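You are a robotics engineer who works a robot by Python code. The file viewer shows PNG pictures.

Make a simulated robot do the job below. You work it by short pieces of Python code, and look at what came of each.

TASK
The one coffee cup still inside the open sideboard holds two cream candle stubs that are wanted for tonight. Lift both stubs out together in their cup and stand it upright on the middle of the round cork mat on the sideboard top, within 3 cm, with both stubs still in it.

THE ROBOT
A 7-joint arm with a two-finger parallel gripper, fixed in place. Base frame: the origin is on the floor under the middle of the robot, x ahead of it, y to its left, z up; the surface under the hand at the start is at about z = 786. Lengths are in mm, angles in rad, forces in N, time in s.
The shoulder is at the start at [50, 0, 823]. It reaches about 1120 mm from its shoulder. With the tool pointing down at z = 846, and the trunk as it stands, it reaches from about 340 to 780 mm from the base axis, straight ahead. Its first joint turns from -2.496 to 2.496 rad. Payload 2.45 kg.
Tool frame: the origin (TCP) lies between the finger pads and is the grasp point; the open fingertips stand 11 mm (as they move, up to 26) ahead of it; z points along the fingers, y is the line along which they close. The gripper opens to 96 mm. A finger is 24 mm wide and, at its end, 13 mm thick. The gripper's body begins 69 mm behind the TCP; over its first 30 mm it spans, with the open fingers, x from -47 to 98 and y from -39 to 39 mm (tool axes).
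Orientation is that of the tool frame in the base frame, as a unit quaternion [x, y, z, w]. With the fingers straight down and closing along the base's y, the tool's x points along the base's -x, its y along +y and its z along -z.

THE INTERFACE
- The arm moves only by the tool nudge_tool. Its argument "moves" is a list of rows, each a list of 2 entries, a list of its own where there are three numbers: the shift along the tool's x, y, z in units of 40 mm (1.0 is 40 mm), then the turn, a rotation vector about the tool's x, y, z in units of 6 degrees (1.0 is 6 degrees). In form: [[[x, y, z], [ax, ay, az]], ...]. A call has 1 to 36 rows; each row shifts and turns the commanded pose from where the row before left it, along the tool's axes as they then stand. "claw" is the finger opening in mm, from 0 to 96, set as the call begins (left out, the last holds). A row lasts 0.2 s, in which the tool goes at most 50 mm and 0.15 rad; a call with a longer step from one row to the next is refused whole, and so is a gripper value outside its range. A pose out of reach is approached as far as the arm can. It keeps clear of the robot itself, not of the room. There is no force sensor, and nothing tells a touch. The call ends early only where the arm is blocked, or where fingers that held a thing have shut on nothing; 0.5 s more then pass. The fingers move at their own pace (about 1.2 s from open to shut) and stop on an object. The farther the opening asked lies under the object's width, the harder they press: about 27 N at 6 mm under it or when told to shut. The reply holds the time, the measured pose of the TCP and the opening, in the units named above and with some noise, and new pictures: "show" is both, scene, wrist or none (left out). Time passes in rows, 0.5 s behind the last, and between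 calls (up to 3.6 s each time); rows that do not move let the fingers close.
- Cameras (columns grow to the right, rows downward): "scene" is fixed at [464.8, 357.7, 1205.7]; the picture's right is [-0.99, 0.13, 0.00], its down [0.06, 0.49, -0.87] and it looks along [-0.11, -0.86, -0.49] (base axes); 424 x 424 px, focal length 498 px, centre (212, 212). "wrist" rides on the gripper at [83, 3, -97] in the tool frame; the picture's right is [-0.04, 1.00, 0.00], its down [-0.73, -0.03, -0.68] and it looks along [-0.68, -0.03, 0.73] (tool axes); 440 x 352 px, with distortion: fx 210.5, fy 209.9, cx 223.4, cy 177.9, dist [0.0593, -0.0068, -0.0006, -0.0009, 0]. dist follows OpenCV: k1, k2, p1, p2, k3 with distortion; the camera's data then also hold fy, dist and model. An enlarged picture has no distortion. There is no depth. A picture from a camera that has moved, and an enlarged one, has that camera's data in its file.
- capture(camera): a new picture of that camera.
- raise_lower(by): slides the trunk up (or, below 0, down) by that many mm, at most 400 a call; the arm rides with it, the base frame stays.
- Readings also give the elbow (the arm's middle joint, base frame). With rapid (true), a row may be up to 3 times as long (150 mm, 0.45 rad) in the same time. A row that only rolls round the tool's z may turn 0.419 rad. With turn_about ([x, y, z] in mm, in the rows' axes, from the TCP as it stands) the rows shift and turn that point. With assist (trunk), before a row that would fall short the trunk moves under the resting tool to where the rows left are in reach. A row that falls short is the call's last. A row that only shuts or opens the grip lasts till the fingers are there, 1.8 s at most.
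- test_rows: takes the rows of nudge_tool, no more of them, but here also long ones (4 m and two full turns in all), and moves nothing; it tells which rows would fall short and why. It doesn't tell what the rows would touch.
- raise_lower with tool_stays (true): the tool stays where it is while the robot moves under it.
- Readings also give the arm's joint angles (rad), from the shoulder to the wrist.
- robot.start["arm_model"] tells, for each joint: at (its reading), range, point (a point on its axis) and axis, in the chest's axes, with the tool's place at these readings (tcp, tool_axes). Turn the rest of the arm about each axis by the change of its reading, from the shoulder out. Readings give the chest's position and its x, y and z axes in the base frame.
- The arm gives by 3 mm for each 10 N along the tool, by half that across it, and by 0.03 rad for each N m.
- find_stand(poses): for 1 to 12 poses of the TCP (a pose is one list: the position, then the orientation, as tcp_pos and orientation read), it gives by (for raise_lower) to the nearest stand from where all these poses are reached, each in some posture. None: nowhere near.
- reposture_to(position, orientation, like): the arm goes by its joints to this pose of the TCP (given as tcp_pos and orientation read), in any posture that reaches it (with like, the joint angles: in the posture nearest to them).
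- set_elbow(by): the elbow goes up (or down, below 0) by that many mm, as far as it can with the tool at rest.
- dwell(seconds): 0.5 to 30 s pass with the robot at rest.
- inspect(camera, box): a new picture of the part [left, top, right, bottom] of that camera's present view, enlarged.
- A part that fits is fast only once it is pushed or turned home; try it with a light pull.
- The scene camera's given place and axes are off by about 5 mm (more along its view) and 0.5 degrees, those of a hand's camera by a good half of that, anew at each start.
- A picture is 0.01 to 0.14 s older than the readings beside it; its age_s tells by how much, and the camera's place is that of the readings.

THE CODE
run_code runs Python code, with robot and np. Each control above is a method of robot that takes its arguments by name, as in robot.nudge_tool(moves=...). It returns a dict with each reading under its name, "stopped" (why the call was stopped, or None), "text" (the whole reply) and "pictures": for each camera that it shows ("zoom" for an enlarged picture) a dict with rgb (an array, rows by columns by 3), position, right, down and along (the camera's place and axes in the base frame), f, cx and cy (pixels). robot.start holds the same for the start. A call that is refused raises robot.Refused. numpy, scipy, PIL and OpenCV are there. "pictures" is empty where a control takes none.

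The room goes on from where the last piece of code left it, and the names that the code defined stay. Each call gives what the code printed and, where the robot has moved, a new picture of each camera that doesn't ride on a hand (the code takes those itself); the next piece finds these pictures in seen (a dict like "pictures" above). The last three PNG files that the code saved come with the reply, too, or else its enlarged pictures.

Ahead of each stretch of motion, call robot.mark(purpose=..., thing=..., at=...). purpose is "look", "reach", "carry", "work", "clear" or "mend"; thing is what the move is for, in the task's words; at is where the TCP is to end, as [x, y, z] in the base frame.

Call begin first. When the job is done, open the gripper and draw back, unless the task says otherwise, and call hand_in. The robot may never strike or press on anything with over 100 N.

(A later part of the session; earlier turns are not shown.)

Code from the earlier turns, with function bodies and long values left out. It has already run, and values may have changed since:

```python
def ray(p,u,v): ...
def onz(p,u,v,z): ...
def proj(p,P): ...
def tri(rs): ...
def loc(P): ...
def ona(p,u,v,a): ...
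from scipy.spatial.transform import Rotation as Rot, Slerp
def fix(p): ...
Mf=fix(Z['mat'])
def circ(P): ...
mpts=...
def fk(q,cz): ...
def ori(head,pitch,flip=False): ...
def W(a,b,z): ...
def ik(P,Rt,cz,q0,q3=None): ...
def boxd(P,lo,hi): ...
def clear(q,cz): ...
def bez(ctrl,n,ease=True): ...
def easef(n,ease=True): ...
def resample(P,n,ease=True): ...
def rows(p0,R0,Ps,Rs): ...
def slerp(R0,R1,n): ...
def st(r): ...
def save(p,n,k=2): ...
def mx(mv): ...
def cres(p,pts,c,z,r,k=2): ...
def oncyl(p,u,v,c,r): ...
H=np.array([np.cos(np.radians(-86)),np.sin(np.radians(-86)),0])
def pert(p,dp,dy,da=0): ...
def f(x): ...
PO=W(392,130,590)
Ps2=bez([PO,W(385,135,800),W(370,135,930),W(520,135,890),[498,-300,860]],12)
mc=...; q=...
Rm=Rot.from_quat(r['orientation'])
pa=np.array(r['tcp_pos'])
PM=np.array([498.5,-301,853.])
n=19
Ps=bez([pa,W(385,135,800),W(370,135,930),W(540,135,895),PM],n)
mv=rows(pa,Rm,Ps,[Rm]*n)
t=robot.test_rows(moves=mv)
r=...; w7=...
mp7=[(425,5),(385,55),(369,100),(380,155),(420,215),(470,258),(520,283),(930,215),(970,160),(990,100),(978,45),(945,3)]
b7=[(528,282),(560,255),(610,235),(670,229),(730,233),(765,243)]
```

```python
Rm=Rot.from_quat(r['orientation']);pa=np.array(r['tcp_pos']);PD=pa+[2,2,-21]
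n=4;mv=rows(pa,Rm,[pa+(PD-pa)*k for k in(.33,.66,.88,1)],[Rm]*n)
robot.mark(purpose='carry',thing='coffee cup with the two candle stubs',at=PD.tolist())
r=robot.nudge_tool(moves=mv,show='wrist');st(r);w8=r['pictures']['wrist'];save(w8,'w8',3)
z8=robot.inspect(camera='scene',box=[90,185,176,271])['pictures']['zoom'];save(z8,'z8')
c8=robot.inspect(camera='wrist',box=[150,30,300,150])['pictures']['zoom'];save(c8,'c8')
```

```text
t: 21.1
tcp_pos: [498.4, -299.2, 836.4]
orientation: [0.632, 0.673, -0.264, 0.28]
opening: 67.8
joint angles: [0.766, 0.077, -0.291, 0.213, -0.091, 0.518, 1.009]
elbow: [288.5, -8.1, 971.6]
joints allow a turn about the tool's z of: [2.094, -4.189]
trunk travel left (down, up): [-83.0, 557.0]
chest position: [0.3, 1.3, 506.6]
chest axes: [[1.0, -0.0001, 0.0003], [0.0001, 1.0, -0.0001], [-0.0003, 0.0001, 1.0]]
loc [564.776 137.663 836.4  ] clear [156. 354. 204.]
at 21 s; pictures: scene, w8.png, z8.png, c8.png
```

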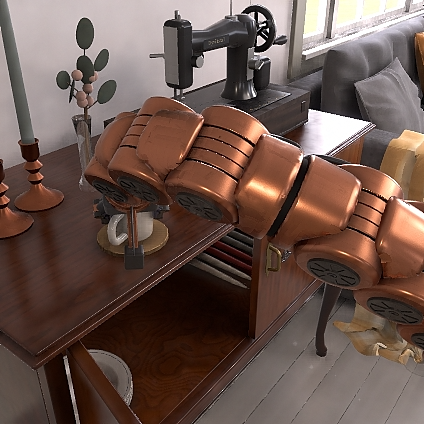

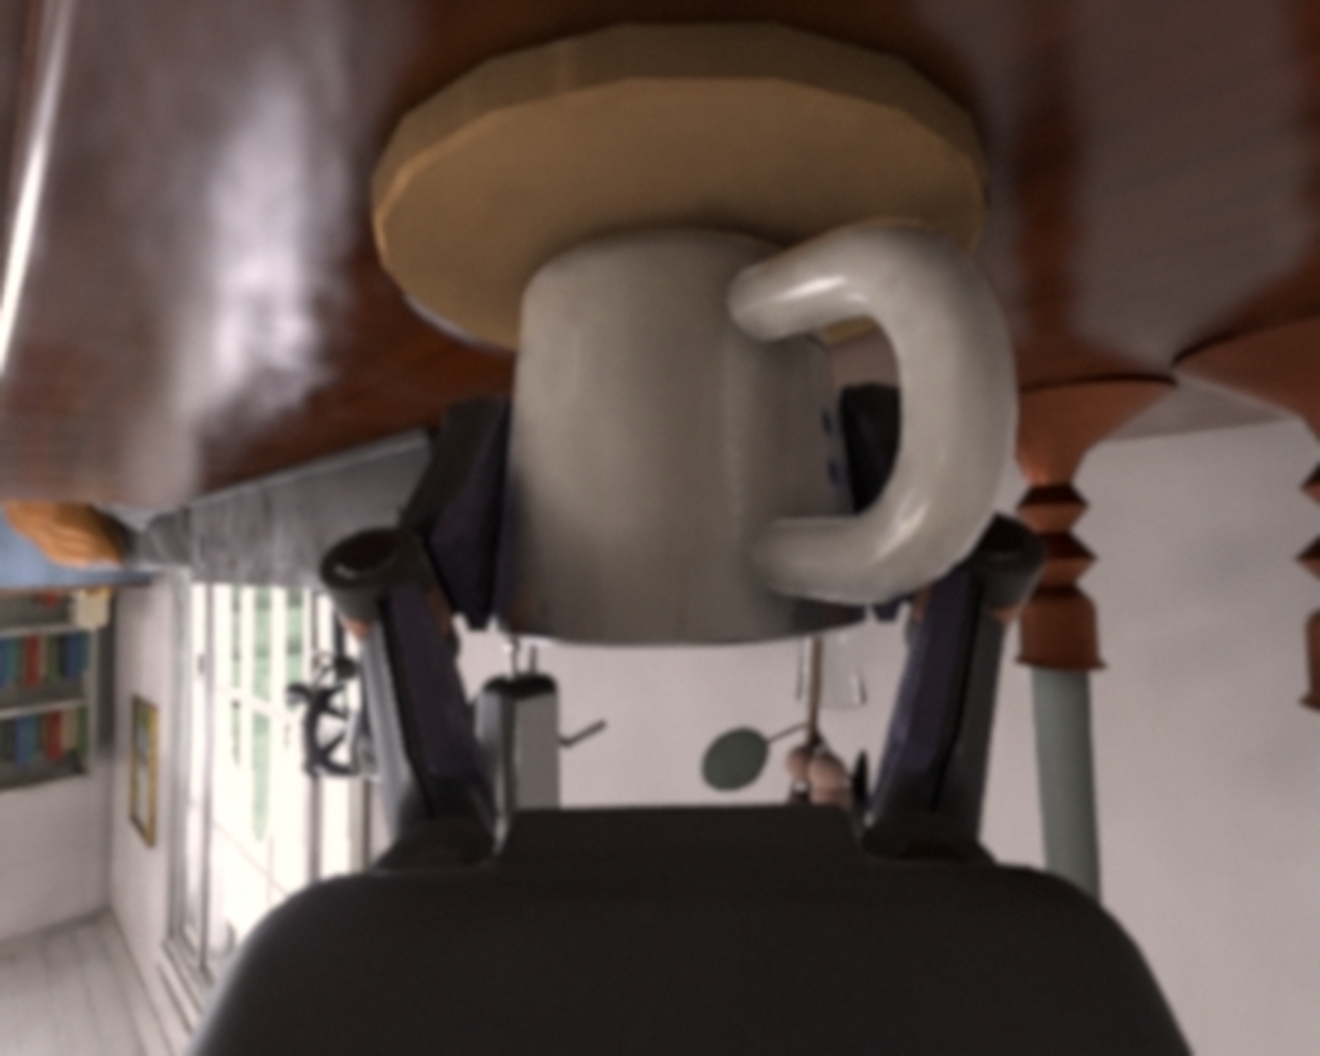

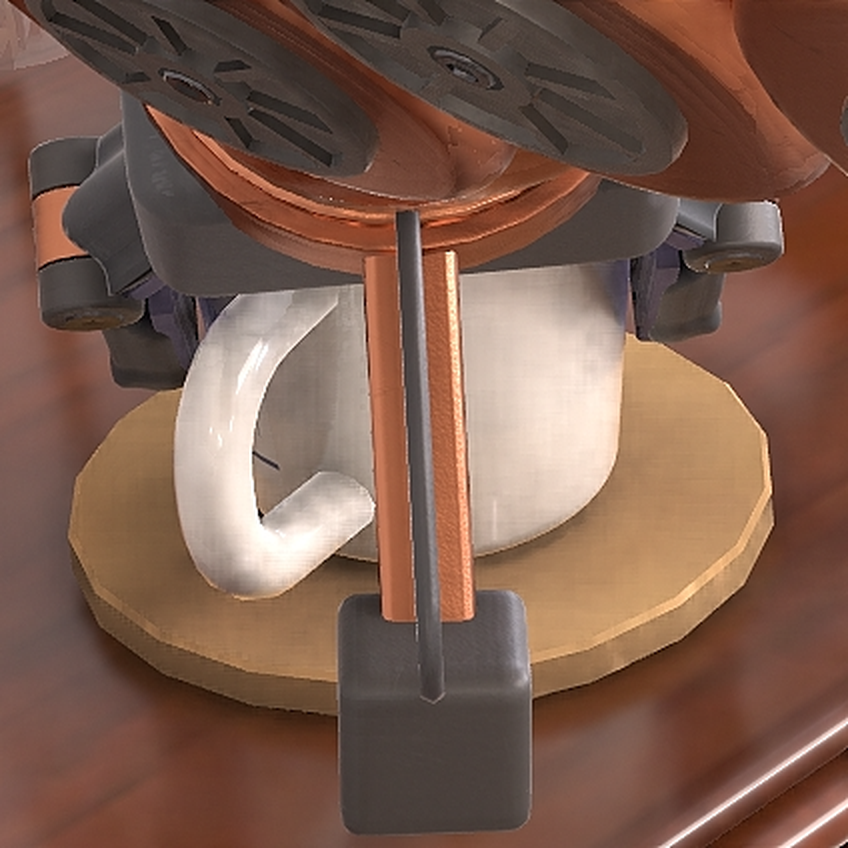

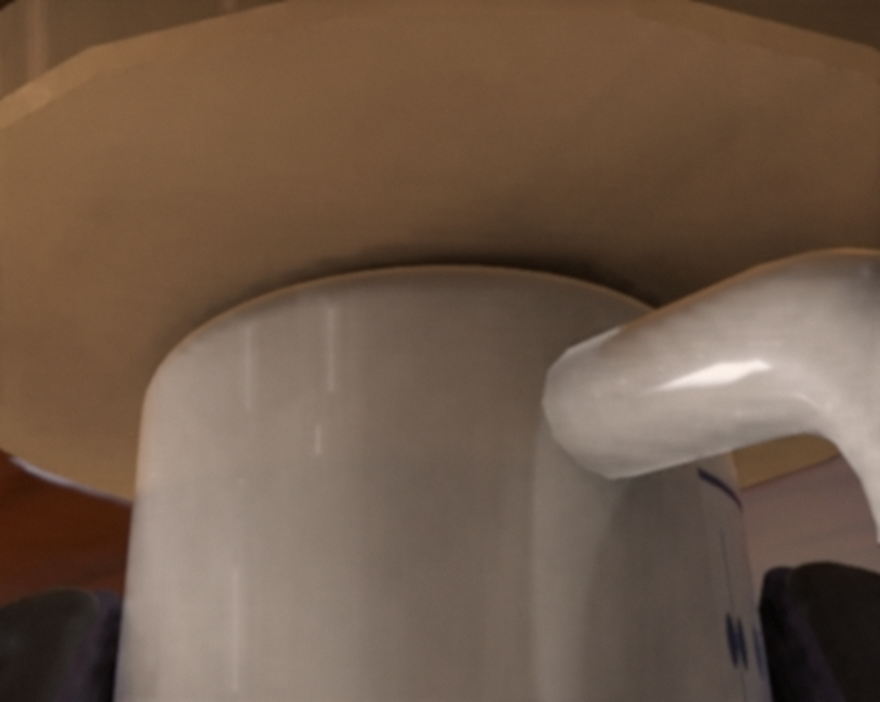

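```python
Rm=Rot.from_quat(r['orientation']);pa=np.array(r['tcp_pos'])
def retreat(back,up,pt,n=9):
    PE=pa-back*H+[0,0,up];Ps=bez([pa,pa-25*H+[0,0,45],PE],n)
    k=np.clip((Ps[:,2]-pa[2]-25)/(up-25),0,1);Rs=Slerp([0,1],Rot.concatenate([Rm,ori(-86,pt)]))(k)
    return PE,rows(pa,Rm,Ps,Rs)
for a in((25,160,65),(25,140,62),(25,120,60),(25,120,55)):
    PE,mv=retreat(*a);print(a,mx(mv),robot.test_rows(moves=mv)['text'],ik(PE,ori(-86,a[2]),507,np.array(r['joint angles'])))
```

```text
(25, 160, 65) (np.float64(24.78921956060992), np.float64(0.06448914543516979)) would fall short: row 5, 6, 7, 8, 9 (row 5: joint 6 at its end (1 is at the shoulder); short by 17.0 mm and 0.052 rad; the last pose is in reach with the trunk moved by 150.0 mm; with assist the robot looks for a place from which the rows are in reach) (array([ 0.209,  0.133,  0.012,  0.065, -0.602,  0.681,  0.843]), np.float64(86.70287307789108))
(25, 140, 62) (np.float64(21.787684539475556), np.float64(0.05649105831754303)) would fall short: row 5, 6, 7, 8, 9 (row 5: joint 6 at its end (1 is at the shoulder); short by 5.0 mm and 0.017 rad; the last pose is in reach with the trunk moved by 150.0 mm; with assist the robot looks for a place from which the rows are in reach) (array([ 0.182,  0.139,  0.014,  0.067, -0.65 ,  0.681,  0.849]), np.float64(66.29572219229236))
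(25, 120, 60) (np.float64(18.793862677336925), np.float64(0.0518230972252098)) would fall short: row 6, 7, 8, 9 (row 6: joint 6 at its end (1 is at the shoulder); short by 14.0 mm and 0.035 rad; the last pose is in reach with the trunk moved by 100.0 mm; with assist the robot looks for a place from which the rows are in reach) (array([ 0.171,  0.143,  0.014,  0.072, -0.669,  0.681,  0.862]), np.float64(48.88320767467649))
(25, 120, 55) (np.float64(18.793862677336925), np.float64(0.03485589855326457)) would fall short: row 6, 7, 8, 9 (row 6: joint 6 at its end (1 is at the shoulder); short by 5.0 mm and 0.0 rad; the last pose is in reach with the trunk moved by 100.0 mm; with assist the robot looks for a place from which the rows are in reach) (array([ 0.089,  0.152,  0.027,  0.064, -0.8  ,  0.681,  0.844]), np.float64(34.548771478735176))
at 21 s; pictures: scene
```

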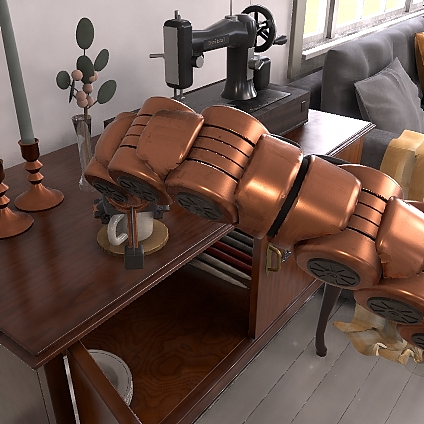

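```python
for pt in(63,61,59,57,55):
    ks=np.array([0,0,0,.1,.35,.7,1]);zs=[2,3,3,12,26,38,45]
    Ps=[pa+[0,0,z]-6*k*H for z,k in zip(zs,ks)];Rs=Slerp([0,1],Rot.concatenate([Rm,ori(-86,pt)]))(ks)
    mv=rows(pa,Rm,Ps,Rs);t=robot.test_rows(moves=mv)['text'];print(pt,mx(mv),t)
    if 'every row' in t:break
assert 'every row' in t
robot.mark(purpose='clear',thing='coffee cup with the two candle stubs',at=(Ps[-1]+[0,0,115]).tolist())
r=robot.nudge_tool(moves=mv,claw=96,show='wrist');st(r);save(r['pictures']['wrist'],'w9')
if r['stopped'] is None:
    r=robot.raise_lower(by=115);st(r)
    w10=robot.capture(camera='wrist')['pictures']['wrist'];save(w10,'w10')
    z10=robot.inspect(camera='scene',box=[90,180,176,266])['pictures']['zoom'];save(z10,'z10')
```

```text
63 (np.float64(14.080127840328725), np.float64(0.11154951634014319)) would fall short: row 7 (row 7: joint 6 at its end (1 is at the shoulder); short by 5.0 mm and 0.07 rad; the last pose is in reach with the trunk moved by 50.0 mm; with assist the robot looks for a place from which the rows are in reach)
61 (np.float64(14.080127840328728), np.float64(0.09933627185391257)) every row is in reach
t: 23.3
tcp_pos: [499.8, -293.2, 876.1]
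orientation: [0.656, 0.707, -0.179, 0.196]
opening: 95.9
joint angles: [0.237, 0.169, 0.014, 0.075, -0.604, 0.684, 0.881]
elbow: [306.1, -70.6, 988.9]
joints allow a turn about the tool's z of: [2.094, -3.84]
trunk travel left (down, up): [-83.0, 557.0]
chest position: [0.4, 1.3, 506.6]
chest axes: [[1.0, -0.0004, 0.0], [0.0004, 1.0, 0.0], [0.0, 0.0, 1.0]]
loc [561.553 142.913 876.1  ] clear [222. 377. 270.]
t: 25.2
tcp_pos: [499.8, -293.2, 989.9]
orientation: [0.656, 0.706, -0.181, 0.196]
opening: 95.9
joint angles: [0.213, 0.171, 0.023, 0.075, -0.63, 0.684, 0.88]
elbow: [305.5, -71.8, 1105.7]
trunk travel left (down, up): [-198.0, 442.0]
chest position: [-0.2, -0.3, 623.6]
chest axes: [[1.0, 0.0, 0.0], [0.0, 1.0, 0.0], [0.0, 0.0, 1.0]]
loc [561.553 142.913 989.9  ] clear [336. 417. 332.]
at 25 s; pictures: scene, w9.png, w10.png, z10.png
```

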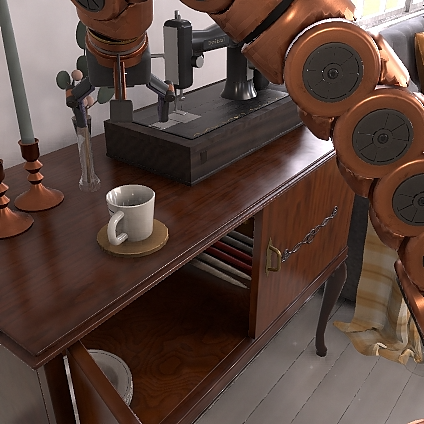

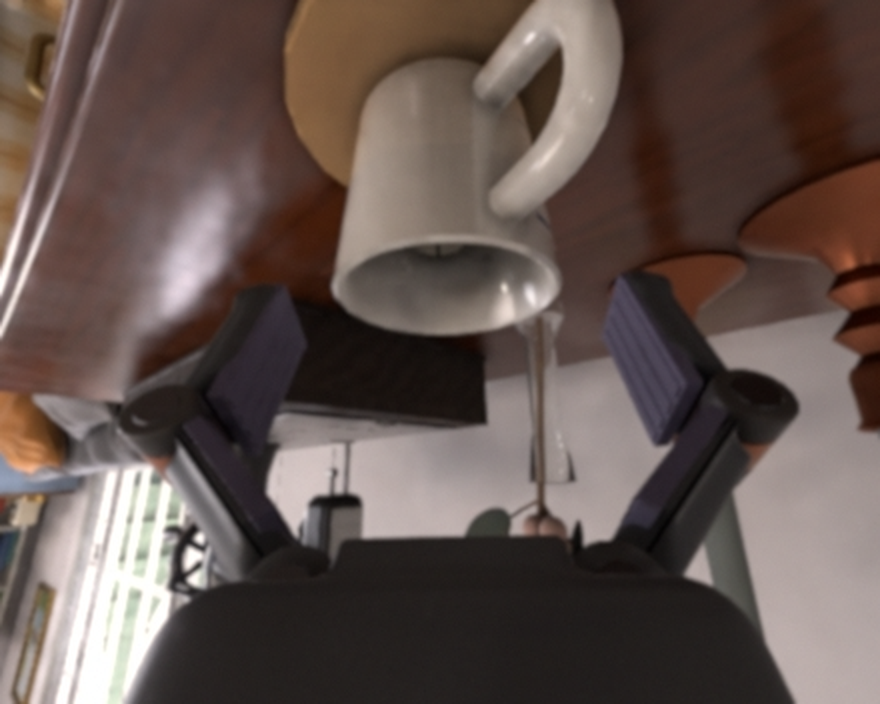

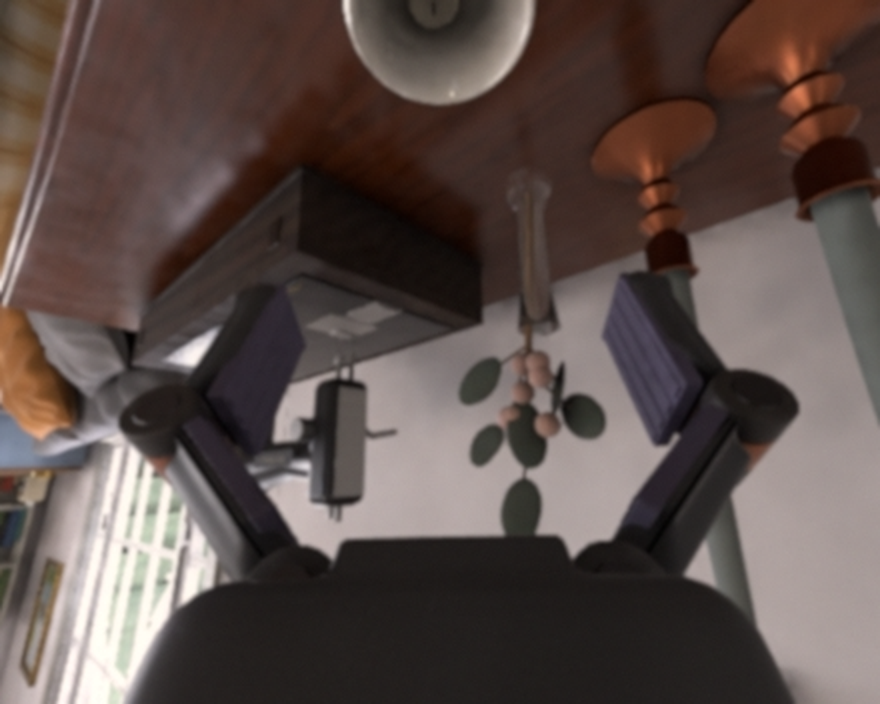

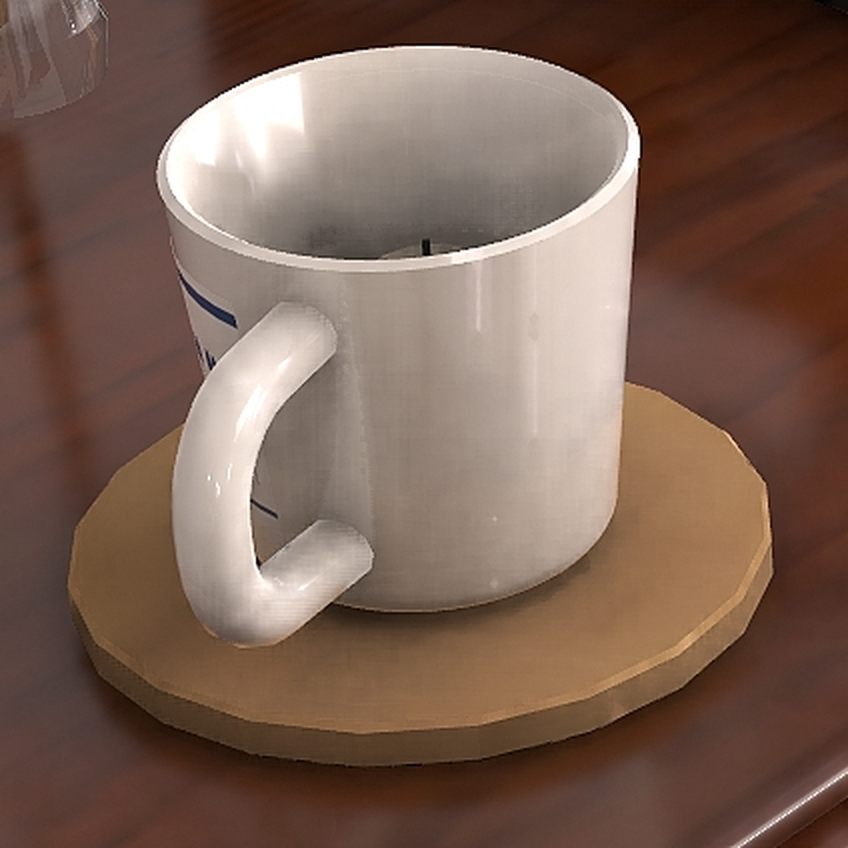

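```python
zf10=fix(z10)
cm=circ([onz(Mf,u/2,v/2,794) for u,v in mpts])[0];cb=circ([onz(zf10,u/2,v/2,796) for u,v in((335,604),(400,612),(470,606),(540,584),(590,552),(615,515))])[0]
cr=circ([onz(zf10,u/2,v/2,858) for u,v in((157,182),(215,100),(320,57),(430,45),(540,62),(620,105),(640,145),(590,218),(480,260),(370,272),(250,258),(180,222))])[0]
print(cm,cb,cr,np.hypot(*(cb-cm)[:2]),np.hypot(*(cr-cm)[:2]))
save(robot.inspect(camera='wrist',box=[165,0,275,55])['pictures']['zoom'],'c11')
save(robot.inspect(camera='scene',box=[40,200,264,424])['pictures']['zoom'],'z11')
```

```text
[ 499.845 -305.043   55.134] [ 498.784 -308.479   29.176] [ 498.71  -310.767   36.426] 3.595828401030606 5.83474560633461
at 25 s; pictures: c11.png, z11.png
```

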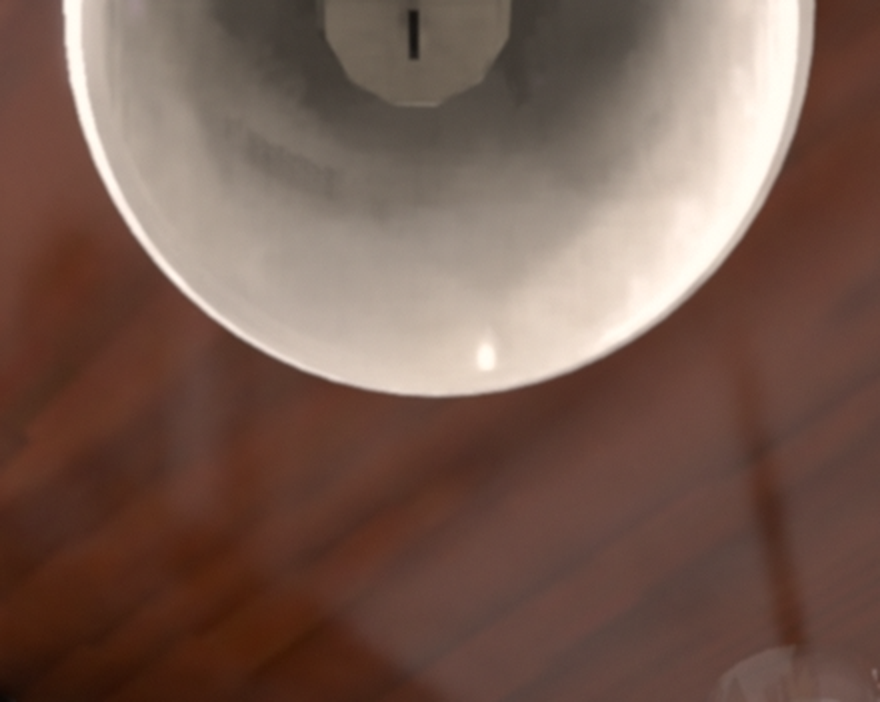

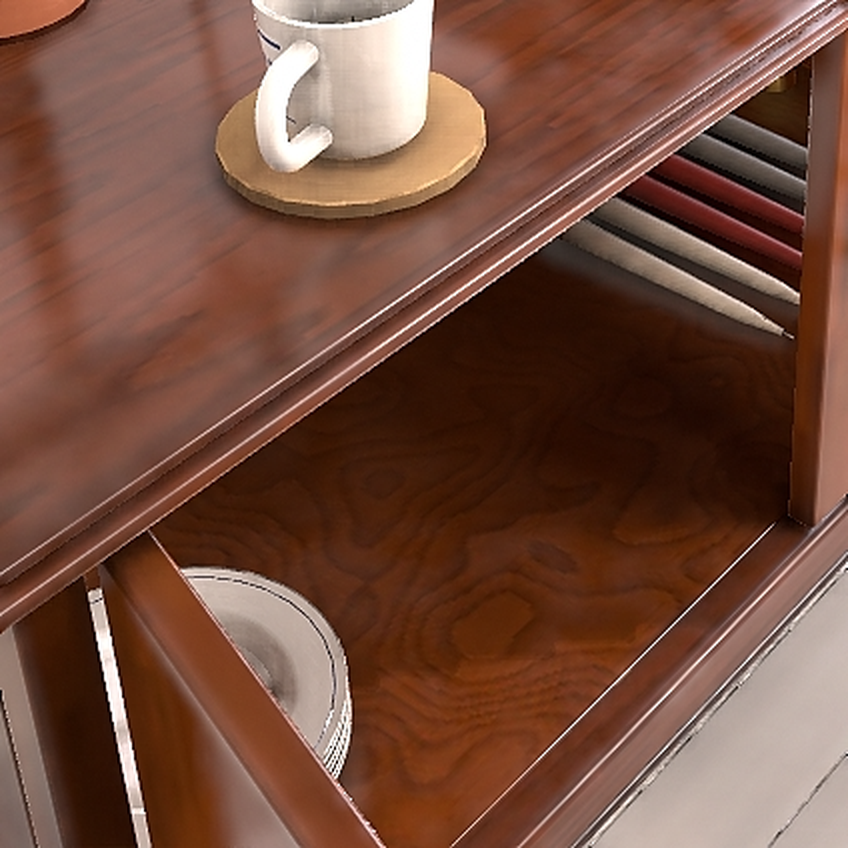

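Request:
hand_in()

```text
Handed in.
```

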